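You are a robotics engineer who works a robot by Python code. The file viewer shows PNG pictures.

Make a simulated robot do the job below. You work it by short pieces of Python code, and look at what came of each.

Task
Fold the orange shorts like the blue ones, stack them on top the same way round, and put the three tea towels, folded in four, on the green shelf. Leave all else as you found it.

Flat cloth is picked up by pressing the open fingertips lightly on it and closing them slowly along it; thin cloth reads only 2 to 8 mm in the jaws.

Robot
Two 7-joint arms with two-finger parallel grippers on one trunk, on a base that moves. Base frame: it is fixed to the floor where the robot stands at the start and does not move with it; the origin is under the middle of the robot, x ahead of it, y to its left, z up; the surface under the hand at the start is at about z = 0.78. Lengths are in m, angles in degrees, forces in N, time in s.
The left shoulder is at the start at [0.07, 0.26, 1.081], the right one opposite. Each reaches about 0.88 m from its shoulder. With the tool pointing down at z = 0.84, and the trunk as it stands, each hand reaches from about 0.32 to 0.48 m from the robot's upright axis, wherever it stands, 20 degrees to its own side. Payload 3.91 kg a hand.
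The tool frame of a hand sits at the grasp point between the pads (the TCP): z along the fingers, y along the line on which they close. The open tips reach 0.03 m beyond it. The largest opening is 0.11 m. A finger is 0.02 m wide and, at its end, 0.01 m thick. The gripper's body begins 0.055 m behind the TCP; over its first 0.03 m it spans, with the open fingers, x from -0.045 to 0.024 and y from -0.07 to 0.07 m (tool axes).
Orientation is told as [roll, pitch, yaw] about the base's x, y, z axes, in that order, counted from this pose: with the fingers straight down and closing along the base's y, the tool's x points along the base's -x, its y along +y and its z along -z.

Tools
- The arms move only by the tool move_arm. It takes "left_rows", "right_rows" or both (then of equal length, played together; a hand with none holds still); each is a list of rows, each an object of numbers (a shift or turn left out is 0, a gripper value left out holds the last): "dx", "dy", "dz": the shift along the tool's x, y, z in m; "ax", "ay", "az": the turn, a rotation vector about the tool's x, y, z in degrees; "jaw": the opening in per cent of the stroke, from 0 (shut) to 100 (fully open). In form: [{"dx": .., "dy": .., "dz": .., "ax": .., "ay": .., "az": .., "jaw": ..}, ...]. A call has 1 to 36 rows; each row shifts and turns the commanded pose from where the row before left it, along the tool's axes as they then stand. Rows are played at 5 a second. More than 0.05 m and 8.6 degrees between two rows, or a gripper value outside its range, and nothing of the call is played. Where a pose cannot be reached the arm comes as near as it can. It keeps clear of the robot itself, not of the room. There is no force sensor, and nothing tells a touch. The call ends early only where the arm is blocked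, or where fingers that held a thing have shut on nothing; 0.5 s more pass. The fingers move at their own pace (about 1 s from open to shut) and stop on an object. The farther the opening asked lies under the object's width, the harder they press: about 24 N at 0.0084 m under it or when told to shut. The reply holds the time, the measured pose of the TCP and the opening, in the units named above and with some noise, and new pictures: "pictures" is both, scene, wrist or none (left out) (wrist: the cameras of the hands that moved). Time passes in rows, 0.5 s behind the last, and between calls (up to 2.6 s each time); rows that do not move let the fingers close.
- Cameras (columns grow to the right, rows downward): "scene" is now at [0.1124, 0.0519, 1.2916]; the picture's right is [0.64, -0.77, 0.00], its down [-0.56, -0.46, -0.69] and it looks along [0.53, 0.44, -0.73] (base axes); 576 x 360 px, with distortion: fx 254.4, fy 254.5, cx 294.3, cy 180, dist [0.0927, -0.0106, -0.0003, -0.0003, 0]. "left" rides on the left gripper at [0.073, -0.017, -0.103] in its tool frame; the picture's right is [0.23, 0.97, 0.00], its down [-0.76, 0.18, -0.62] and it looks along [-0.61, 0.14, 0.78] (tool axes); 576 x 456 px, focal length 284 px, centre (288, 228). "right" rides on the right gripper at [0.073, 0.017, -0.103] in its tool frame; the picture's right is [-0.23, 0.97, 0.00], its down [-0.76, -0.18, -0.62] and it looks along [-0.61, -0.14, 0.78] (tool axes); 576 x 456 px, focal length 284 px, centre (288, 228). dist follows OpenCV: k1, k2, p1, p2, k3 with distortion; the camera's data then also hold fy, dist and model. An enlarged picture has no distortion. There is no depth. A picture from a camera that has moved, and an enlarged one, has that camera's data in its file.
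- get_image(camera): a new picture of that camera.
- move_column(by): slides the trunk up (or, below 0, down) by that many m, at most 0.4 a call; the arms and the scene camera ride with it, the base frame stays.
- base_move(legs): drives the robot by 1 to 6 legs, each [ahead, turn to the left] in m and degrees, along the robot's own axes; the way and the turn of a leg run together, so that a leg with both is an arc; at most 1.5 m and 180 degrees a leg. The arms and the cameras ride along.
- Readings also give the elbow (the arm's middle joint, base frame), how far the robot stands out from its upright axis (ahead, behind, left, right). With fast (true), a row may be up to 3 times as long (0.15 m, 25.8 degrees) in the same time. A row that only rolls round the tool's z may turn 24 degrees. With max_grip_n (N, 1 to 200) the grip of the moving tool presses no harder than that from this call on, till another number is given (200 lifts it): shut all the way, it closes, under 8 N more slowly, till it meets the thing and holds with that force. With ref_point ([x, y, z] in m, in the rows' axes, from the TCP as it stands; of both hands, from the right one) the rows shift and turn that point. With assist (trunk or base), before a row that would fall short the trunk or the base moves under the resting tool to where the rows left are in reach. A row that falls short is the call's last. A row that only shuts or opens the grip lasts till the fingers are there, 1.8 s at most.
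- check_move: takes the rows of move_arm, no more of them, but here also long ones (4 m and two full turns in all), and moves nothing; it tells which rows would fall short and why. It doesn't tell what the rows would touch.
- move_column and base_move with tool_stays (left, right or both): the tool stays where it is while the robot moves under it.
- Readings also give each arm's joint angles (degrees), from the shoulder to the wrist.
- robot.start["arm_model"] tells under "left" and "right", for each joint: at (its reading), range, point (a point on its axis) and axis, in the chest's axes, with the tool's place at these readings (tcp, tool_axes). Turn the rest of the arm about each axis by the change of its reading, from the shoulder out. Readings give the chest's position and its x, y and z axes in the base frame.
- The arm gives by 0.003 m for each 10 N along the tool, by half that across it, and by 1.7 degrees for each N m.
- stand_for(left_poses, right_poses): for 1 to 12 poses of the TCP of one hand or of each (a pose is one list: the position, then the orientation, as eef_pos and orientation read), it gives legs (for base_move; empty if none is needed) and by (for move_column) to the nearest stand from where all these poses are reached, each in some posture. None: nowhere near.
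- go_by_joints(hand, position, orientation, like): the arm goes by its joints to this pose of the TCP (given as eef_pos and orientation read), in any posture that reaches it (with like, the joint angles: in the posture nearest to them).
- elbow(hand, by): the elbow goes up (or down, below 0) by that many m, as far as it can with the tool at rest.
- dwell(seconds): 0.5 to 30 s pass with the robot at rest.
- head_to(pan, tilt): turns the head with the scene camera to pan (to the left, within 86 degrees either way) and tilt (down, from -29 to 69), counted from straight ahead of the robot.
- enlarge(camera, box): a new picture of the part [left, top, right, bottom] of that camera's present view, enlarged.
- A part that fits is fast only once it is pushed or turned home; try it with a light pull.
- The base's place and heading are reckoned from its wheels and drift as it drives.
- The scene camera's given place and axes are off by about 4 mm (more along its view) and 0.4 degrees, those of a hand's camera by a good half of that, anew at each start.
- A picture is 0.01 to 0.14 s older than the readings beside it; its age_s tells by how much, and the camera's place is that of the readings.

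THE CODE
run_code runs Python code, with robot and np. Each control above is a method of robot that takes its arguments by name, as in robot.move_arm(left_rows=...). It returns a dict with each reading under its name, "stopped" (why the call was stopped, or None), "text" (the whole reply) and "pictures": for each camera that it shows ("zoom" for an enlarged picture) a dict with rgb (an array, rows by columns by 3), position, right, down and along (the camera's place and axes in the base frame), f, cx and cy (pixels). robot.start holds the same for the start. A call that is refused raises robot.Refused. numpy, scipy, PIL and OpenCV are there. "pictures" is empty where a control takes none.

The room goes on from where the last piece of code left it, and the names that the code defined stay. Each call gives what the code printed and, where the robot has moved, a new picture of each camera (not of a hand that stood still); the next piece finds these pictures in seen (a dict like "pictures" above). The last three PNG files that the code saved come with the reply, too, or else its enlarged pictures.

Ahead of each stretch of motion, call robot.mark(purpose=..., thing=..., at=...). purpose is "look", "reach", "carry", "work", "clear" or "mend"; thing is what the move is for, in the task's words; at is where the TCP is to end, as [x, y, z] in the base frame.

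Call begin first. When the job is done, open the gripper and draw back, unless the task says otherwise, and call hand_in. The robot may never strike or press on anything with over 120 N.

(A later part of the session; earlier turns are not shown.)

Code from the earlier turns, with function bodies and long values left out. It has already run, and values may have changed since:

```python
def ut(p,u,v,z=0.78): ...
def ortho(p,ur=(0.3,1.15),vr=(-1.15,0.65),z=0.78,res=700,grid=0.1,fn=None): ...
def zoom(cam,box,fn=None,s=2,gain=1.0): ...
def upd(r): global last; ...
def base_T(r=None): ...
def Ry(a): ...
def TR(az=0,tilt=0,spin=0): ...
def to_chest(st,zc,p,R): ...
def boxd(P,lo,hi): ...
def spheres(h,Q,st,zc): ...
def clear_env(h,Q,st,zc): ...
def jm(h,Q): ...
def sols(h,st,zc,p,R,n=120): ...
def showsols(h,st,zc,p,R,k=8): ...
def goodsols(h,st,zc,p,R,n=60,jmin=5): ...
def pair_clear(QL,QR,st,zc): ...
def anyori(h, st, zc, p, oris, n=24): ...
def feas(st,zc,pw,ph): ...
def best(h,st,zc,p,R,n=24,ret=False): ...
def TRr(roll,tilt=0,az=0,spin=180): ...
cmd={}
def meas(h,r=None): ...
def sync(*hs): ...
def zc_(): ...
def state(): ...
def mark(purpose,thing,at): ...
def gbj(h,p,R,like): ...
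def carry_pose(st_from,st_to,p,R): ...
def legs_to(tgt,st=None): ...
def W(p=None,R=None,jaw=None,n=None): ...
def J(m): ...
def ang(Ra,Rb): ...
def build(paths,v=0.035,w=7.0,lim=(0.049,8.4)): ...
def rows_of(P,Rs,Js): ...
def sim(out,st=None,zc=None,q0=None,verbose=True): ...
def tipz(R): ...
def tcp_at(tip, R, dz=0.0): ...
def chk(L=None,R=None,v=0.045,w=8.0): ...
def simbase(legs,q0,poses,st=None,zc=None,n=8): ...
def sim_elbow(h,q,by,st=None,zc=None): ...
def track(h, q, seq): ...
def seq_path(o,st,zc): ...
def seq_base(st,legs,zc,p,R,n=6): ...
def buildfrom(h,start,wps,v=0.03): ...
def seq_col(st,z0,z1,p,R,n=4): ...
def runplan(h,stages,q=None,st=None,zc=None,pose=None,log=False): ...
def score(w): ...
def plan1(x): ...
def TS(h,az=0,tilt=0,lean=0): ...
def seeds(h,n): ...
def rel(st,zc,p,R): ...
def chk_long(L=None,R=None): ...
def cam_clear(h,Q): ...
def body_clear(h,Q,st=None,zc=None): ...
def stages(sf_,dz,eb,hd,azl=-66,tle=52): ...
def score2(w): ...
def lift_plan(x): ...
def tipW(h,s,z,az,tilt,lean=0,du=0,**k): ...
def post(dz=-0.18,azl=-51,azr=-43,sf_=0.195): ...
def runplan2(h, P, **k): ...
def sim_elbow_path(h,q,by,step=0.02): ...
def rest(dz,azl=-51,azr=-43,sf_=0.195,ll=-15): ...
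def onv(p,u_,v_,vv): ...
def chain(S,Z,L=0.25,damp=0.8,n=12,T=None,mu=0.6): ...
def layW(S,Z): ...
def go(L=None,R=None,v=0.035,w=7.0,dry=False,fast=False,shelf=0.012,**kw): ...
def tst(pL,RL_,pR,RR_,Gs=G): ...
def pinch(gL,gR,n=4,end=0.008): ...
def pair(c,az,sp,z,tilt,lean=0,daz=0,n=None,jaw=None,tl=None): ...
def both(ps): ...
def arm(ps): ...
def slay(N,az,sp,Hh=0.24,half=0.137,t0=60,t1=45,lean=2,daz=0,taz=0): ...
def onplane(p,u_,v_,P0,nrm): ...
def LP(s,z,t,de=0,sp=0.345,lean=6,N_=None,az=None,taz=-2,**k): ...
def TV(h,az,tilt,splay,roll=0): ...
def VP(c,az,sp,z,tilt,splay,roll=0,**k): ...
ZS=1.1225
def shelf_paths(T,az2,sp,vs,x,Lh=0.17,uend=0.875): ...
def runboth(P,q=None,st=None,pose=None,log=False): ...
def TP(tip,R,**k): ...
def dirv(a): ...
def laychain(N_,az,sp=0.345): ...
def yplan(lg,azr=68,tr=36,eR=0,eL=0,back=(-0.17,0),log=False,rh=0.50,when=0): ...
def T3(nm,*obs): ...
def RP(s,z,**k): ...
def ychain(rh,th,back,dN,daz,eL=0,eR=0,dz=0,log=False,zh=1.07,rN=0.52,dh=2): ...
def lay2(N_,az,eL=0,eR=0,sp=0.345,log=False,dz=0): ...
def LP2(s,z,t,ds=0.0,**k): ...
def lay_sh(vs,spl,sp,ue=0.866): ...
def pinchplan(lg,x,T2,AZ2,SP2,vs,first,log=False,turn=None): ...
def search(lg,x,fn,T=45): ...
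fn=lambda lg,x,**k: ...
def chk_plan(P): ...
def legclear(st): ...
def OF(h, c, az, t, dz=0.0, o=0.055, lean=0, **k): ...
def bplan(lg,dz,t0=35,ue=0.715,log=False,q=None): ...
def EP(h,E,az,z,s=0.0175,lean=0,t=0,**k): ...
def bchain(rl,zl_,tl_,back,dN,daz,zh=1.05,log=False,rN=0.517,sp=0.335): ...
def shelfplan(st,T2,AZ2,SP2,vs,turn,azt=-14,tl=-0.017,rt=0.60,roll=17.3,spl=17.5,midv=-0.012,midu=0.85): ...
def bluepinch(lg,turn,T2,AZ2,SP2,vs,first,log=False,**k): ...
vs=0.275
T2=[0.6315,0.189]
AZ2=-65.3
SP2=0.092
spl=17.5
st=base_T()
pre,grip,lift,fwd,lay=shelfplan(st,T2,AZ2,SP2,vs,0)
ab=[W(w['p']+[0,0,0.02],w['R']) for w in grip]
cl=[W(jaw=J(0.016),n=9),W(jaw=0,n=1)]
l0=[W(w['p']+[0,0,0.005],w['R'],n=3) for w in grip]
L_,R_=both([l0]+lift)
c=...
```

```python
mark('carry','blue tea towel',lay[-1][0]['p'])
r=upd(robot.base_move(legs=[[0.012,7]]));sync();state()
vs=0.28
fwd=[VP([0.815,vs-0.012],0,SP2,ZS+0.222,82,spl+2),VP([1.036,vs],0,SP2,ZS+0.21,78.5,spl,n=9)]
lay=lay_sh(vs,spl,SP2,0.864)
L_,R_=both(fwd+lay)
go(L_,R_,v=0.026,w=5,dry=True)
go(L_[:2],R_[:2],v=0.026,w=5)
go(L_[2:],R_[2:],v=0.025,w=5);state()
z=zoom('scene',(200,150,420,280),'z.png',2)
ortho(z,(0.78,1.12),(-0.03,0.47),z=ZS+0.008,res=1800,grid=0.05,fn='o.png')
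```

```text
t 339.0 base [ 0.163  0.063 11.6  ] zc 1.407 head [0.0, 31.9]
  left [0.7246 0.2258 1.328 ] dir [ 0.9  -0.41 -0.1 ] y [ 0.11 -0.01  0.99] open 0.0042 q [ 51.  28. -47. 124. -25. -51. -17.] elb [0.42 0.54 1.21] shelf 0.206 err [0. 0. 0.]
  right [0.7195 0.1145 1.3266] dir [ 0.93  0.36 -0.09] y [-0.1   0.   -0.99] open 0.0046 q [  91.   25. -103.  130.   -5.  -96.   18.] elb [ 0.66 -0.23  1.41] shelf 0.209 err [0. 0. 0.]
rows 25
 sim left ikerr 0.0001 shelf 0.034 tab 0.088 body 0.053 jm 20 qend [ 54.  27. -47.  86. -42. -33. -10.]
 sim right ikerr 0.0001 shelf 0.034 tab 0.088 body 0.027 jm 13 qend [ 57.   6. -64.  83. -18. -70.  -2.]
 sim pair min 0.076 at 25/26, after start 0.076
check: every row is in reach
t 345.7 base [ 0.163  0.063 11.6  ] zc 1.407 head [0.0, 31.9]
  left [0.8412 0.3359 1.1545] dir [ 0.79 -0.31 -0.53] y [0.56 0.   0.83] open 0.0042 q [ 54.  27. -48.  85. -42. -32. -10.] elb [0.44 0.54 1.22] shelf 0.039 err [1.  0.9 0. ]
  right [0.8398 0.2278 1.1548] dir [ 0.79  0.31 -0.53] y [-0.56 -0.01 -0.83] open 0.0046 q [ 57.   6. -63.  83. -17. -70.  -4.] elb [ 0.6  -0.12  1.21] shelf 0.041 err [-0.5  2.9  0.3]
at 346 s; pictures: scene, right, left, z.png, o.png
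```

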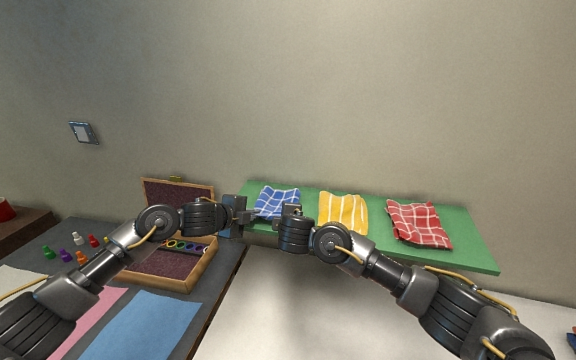

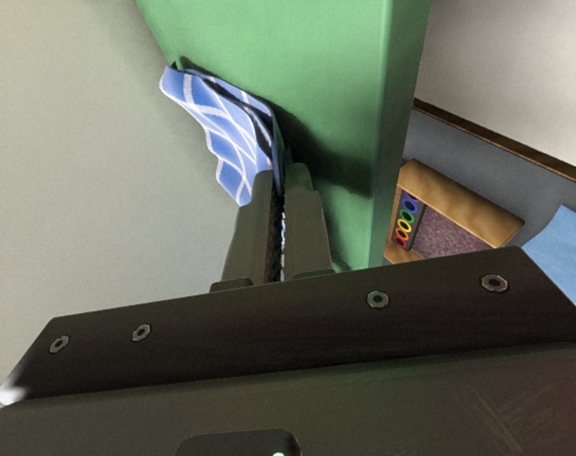

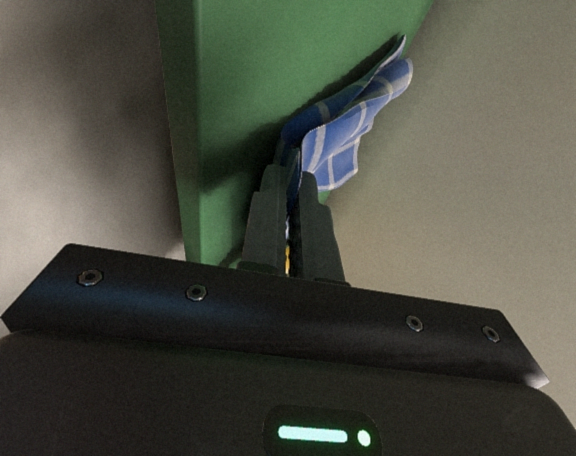

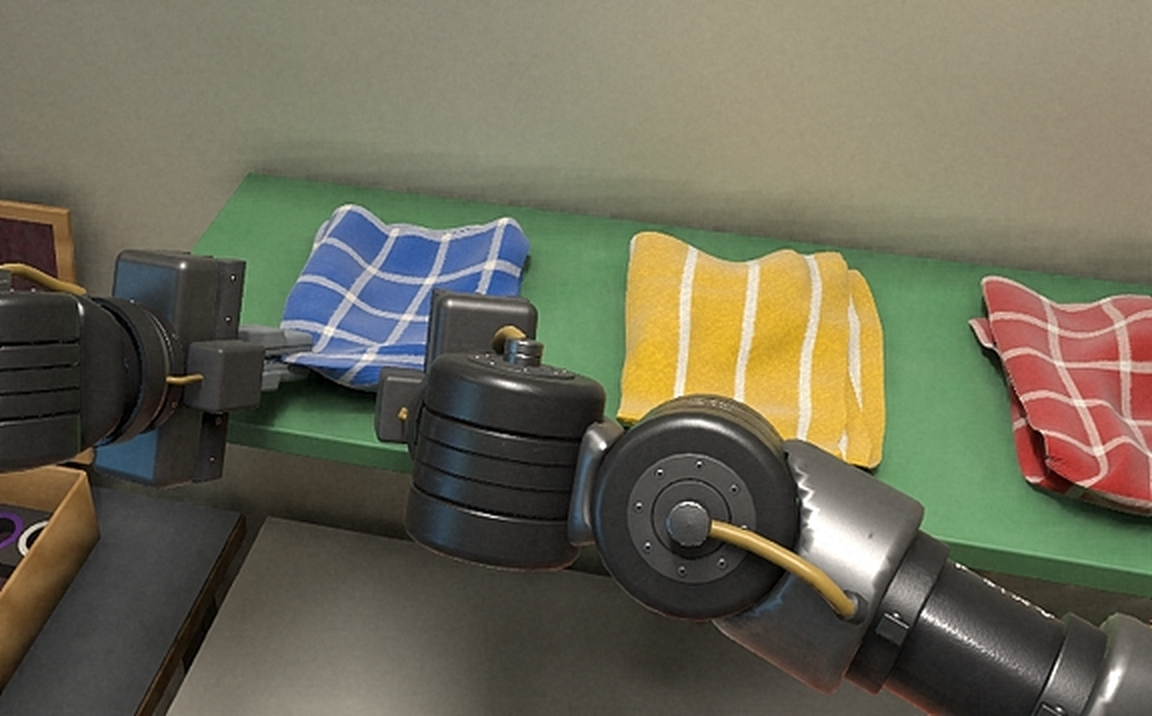

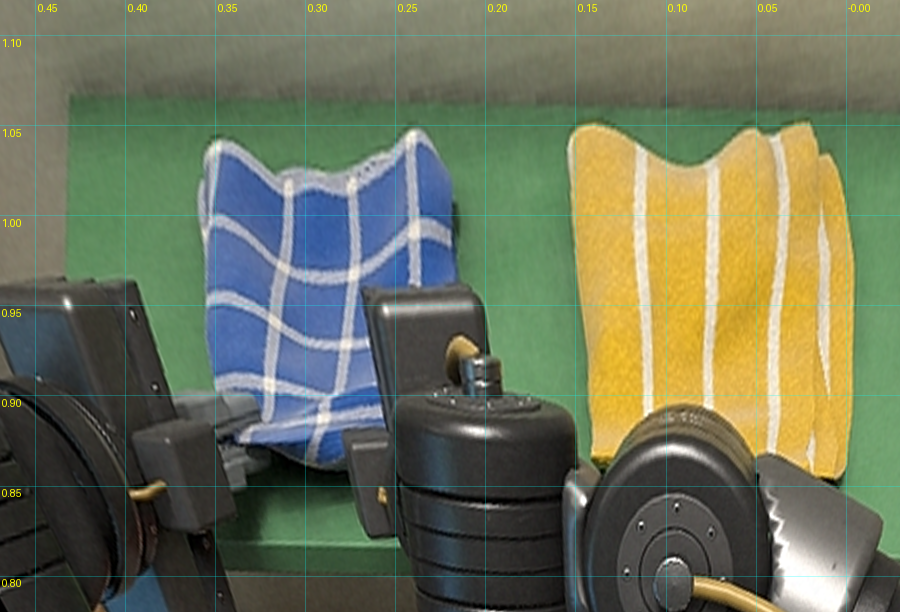

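```python
seq=[VP([0.864,vs],0,SP2,ZS+0.021,56,spl,jaw=J(0.022),n=2),VP([0.864,vs],0,SP2,ZS+0.021,56,spl,n=2),
     VP([0.825,vs],0,SP2+0.025,ZS+0.037,56,spl,n=3),VP([0.765,vs-0.03],4,SP2+0.13,ZS+0.045,54,spl-3,n=3,jaw=J(0.05)),VP([0.69,vs-0.085],10,0.42,ZS-0.03,48,8,jaw=100)]
L_,R_=both(seq)
mark('clear','blue tea towel',L_[-1]['p'])
go(L_,R_,dry=True)
go(L_,R_);state()
z=zoom('scene',(230,160,500,290),'z.png',2)
ortho(z,(0.78,1.12),(-0.30,0.47),z=ZS+0.012,res=1500,grid=0.05,fn='o.png')
```

```text
rows 15
 sim left ikerr 0.0001 shelf 0.042 tab 0.228 body 0.045 jm 12 qend [ 44.  46. -49. 128. -71. -59.  41.]
 sim right ikerr 0.0002 shelf 0.042 tab 0.202 body 0.035 jm 11 qend [  6. -12.   4. 130. -20. -88. -80.]
 sim pair min 0.076 at 2/16, after start 0.076
check: every row is in reach
t 350.5 base [ 0.163  0.063 11.6  ] zc 1.407 head [0.0, 31.9]
  left [0.6318 0.4028 1.1115] dir [ 0.75 -0.01 -0.66] y [0.66 0.12 0.74] open 0.1096 q [ 44.  46. -49. 127. -69. -59.  39.] elb [0.33 0.62 1.22] shelf 0.190 err [ 0.7  0.8 -0.9]
  right [ 0.7063 -0.0194  1.1121] dir [ 0.7   0.27 -0.66] y [-0.66 -0.12 -0.74] open 0.1098 q [  6.  -5.  -4. 130.  -6. -88. -83.] elb [ 0.34 -0.13  1.04] shelf 0.123 err [ 0.9  0.3 -0.3]
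at 350 s; pictures: scene, right, left, z.png, o.png
```

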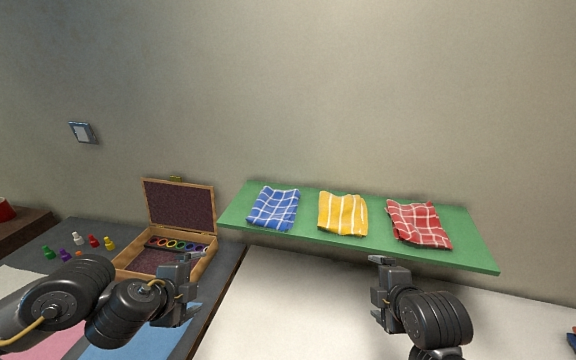

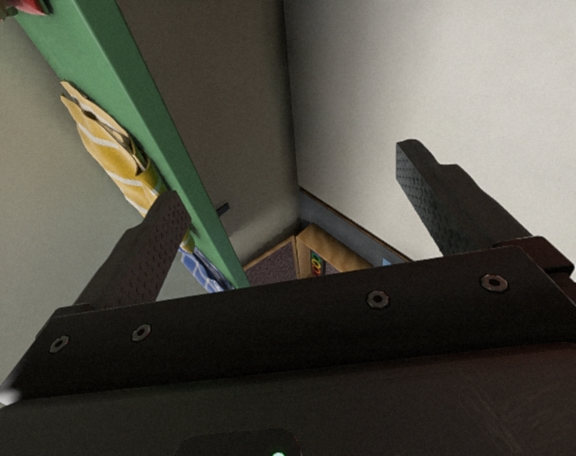

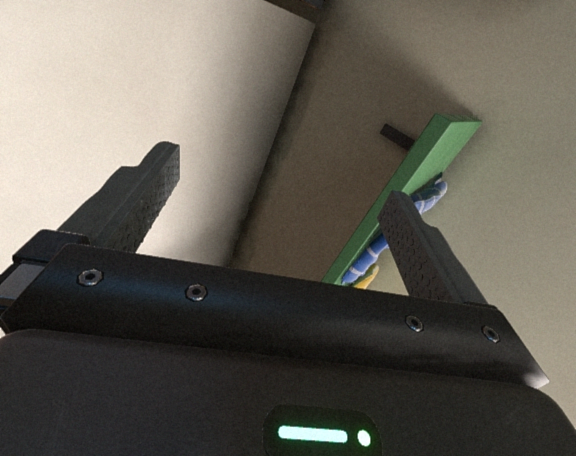

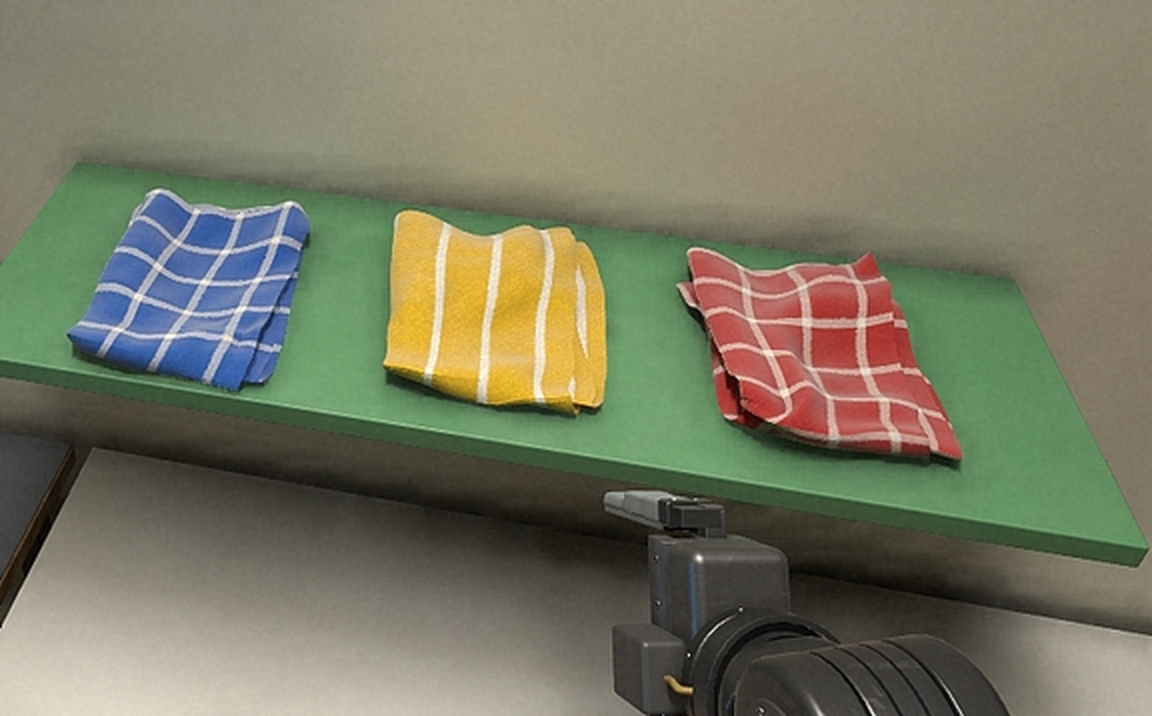

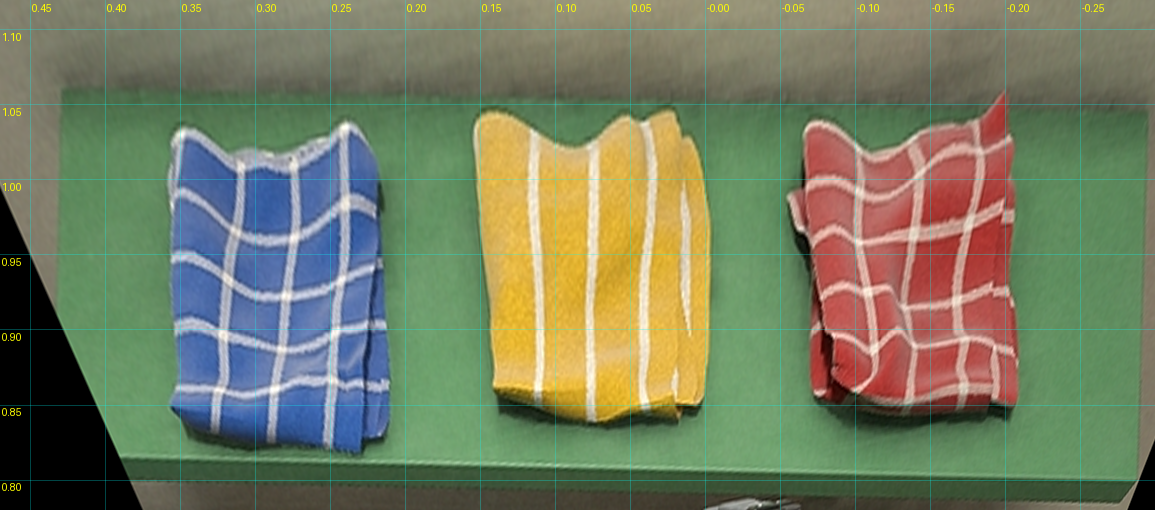

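```python
a=zoom('scene',(238,175,378,255),'a.png',2)
b=zoom('scene',(370,185,470,262),'b.png',2)
mark('look','orange shorts',cmd['left']['p'])
r=upd(robot.head_to(pan=-58,tilt=42))
c=zoom('scene',(200,90,400,230),'c.png',2)
```

```text
at 352 s; pictures: scene, a.png, b.png, c.png
```

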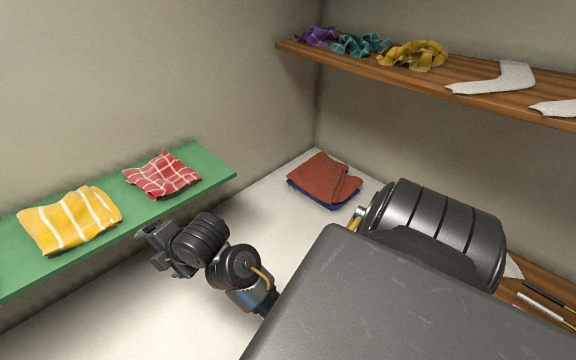

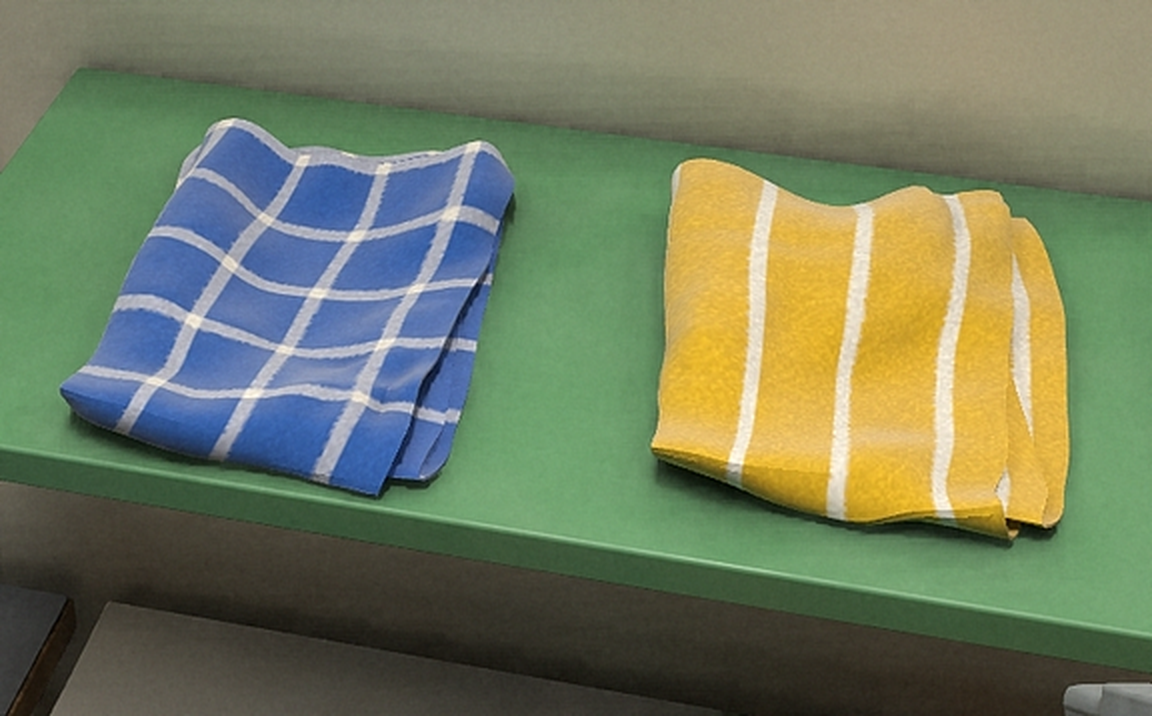

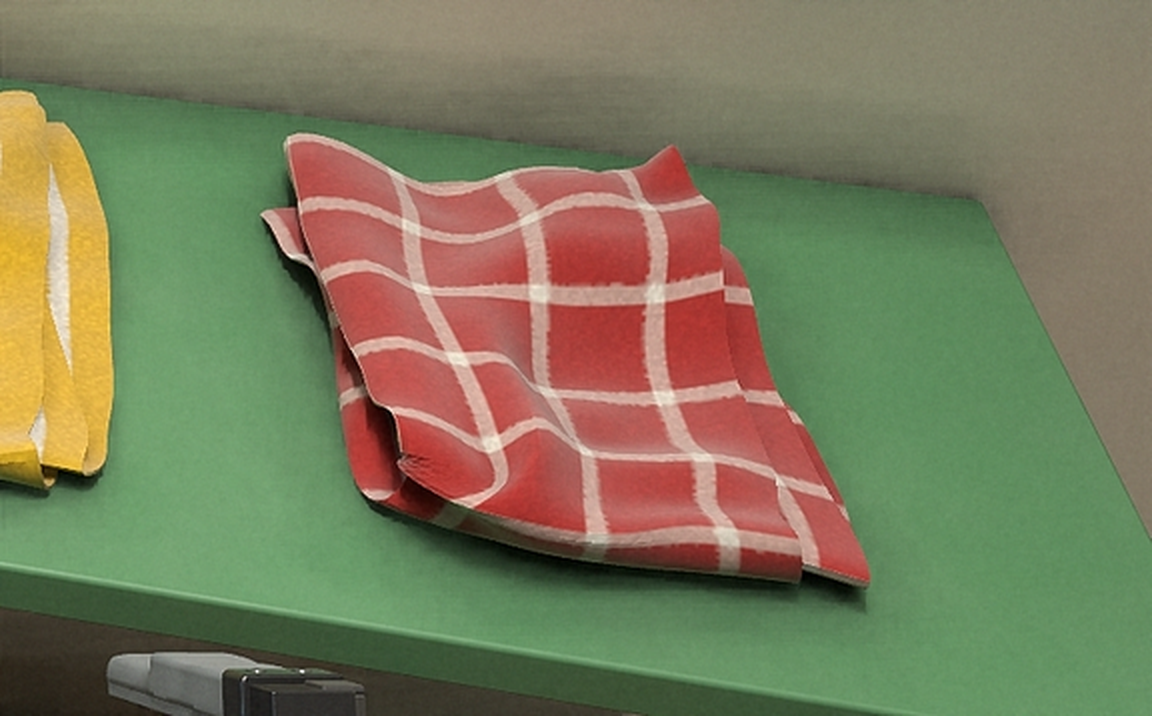

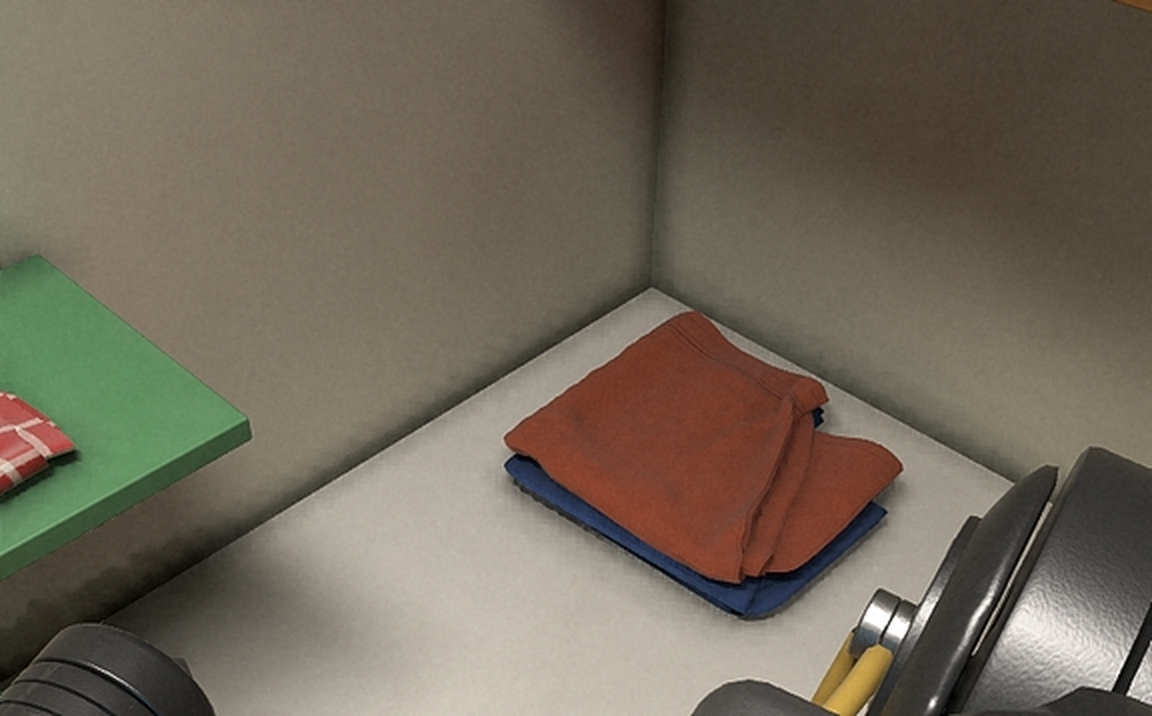

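```python
d=zoom('scene',(280,10,470,100),'d.png',2,1.3)
S=seen['scene']
for a_ in[(293,40),(337,42),(331,50),(385,55),(378,63),(440,66)]: print(ut(S,*a_,1.365))
state()
```

```text
[ 1.003  -0.7489  1.365 ]
[ 0.8688 -0.837   1.365 ]
[ 0.8278 -0.7498  1.365 ]
[ 0.6679 -0.8177  1.365 ]
[ 0.6464 -0.7403  1.365 ]
[ 0.503  -0.8228  1.365 ]
t 352.2 base [ 0.163  0.063 11.6  ] zc 1.407 head [-58.0, 42.0]
  left [0.6318 0.4034 1.1114] dir [ 0.75 -0.01 -0.66] y [0.66 0.12 0.74] open 0.1096 q [ 44.  46. -49. 127. -69. -59.  39.] elb [0.33 0.62 1.22] shelf 0.190 err [ 0.7  1.3 -1. ]
  right [ 0.706  -0.0191  1.1124] dir [ 0.7   0.27 -0.66] y [-0.66 -0.12 -0.74] open 0.1098 q [  6.  -5.  -4. 130.  -6. -88. -83.] elb [ 0.34 -0.13  1.04] shelf 0.123 err [0.5 0.7 0. ]
at 352 s; pictures: d.png
```

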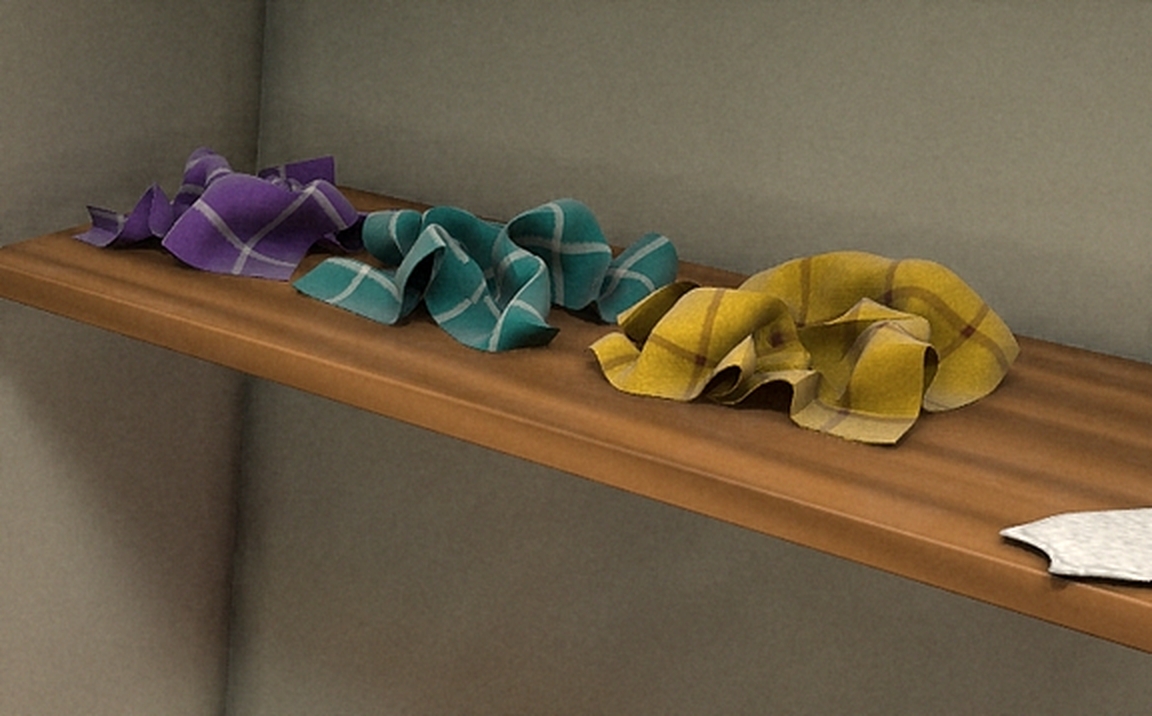

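Request:
hand_in()

```text
Handed in.
```

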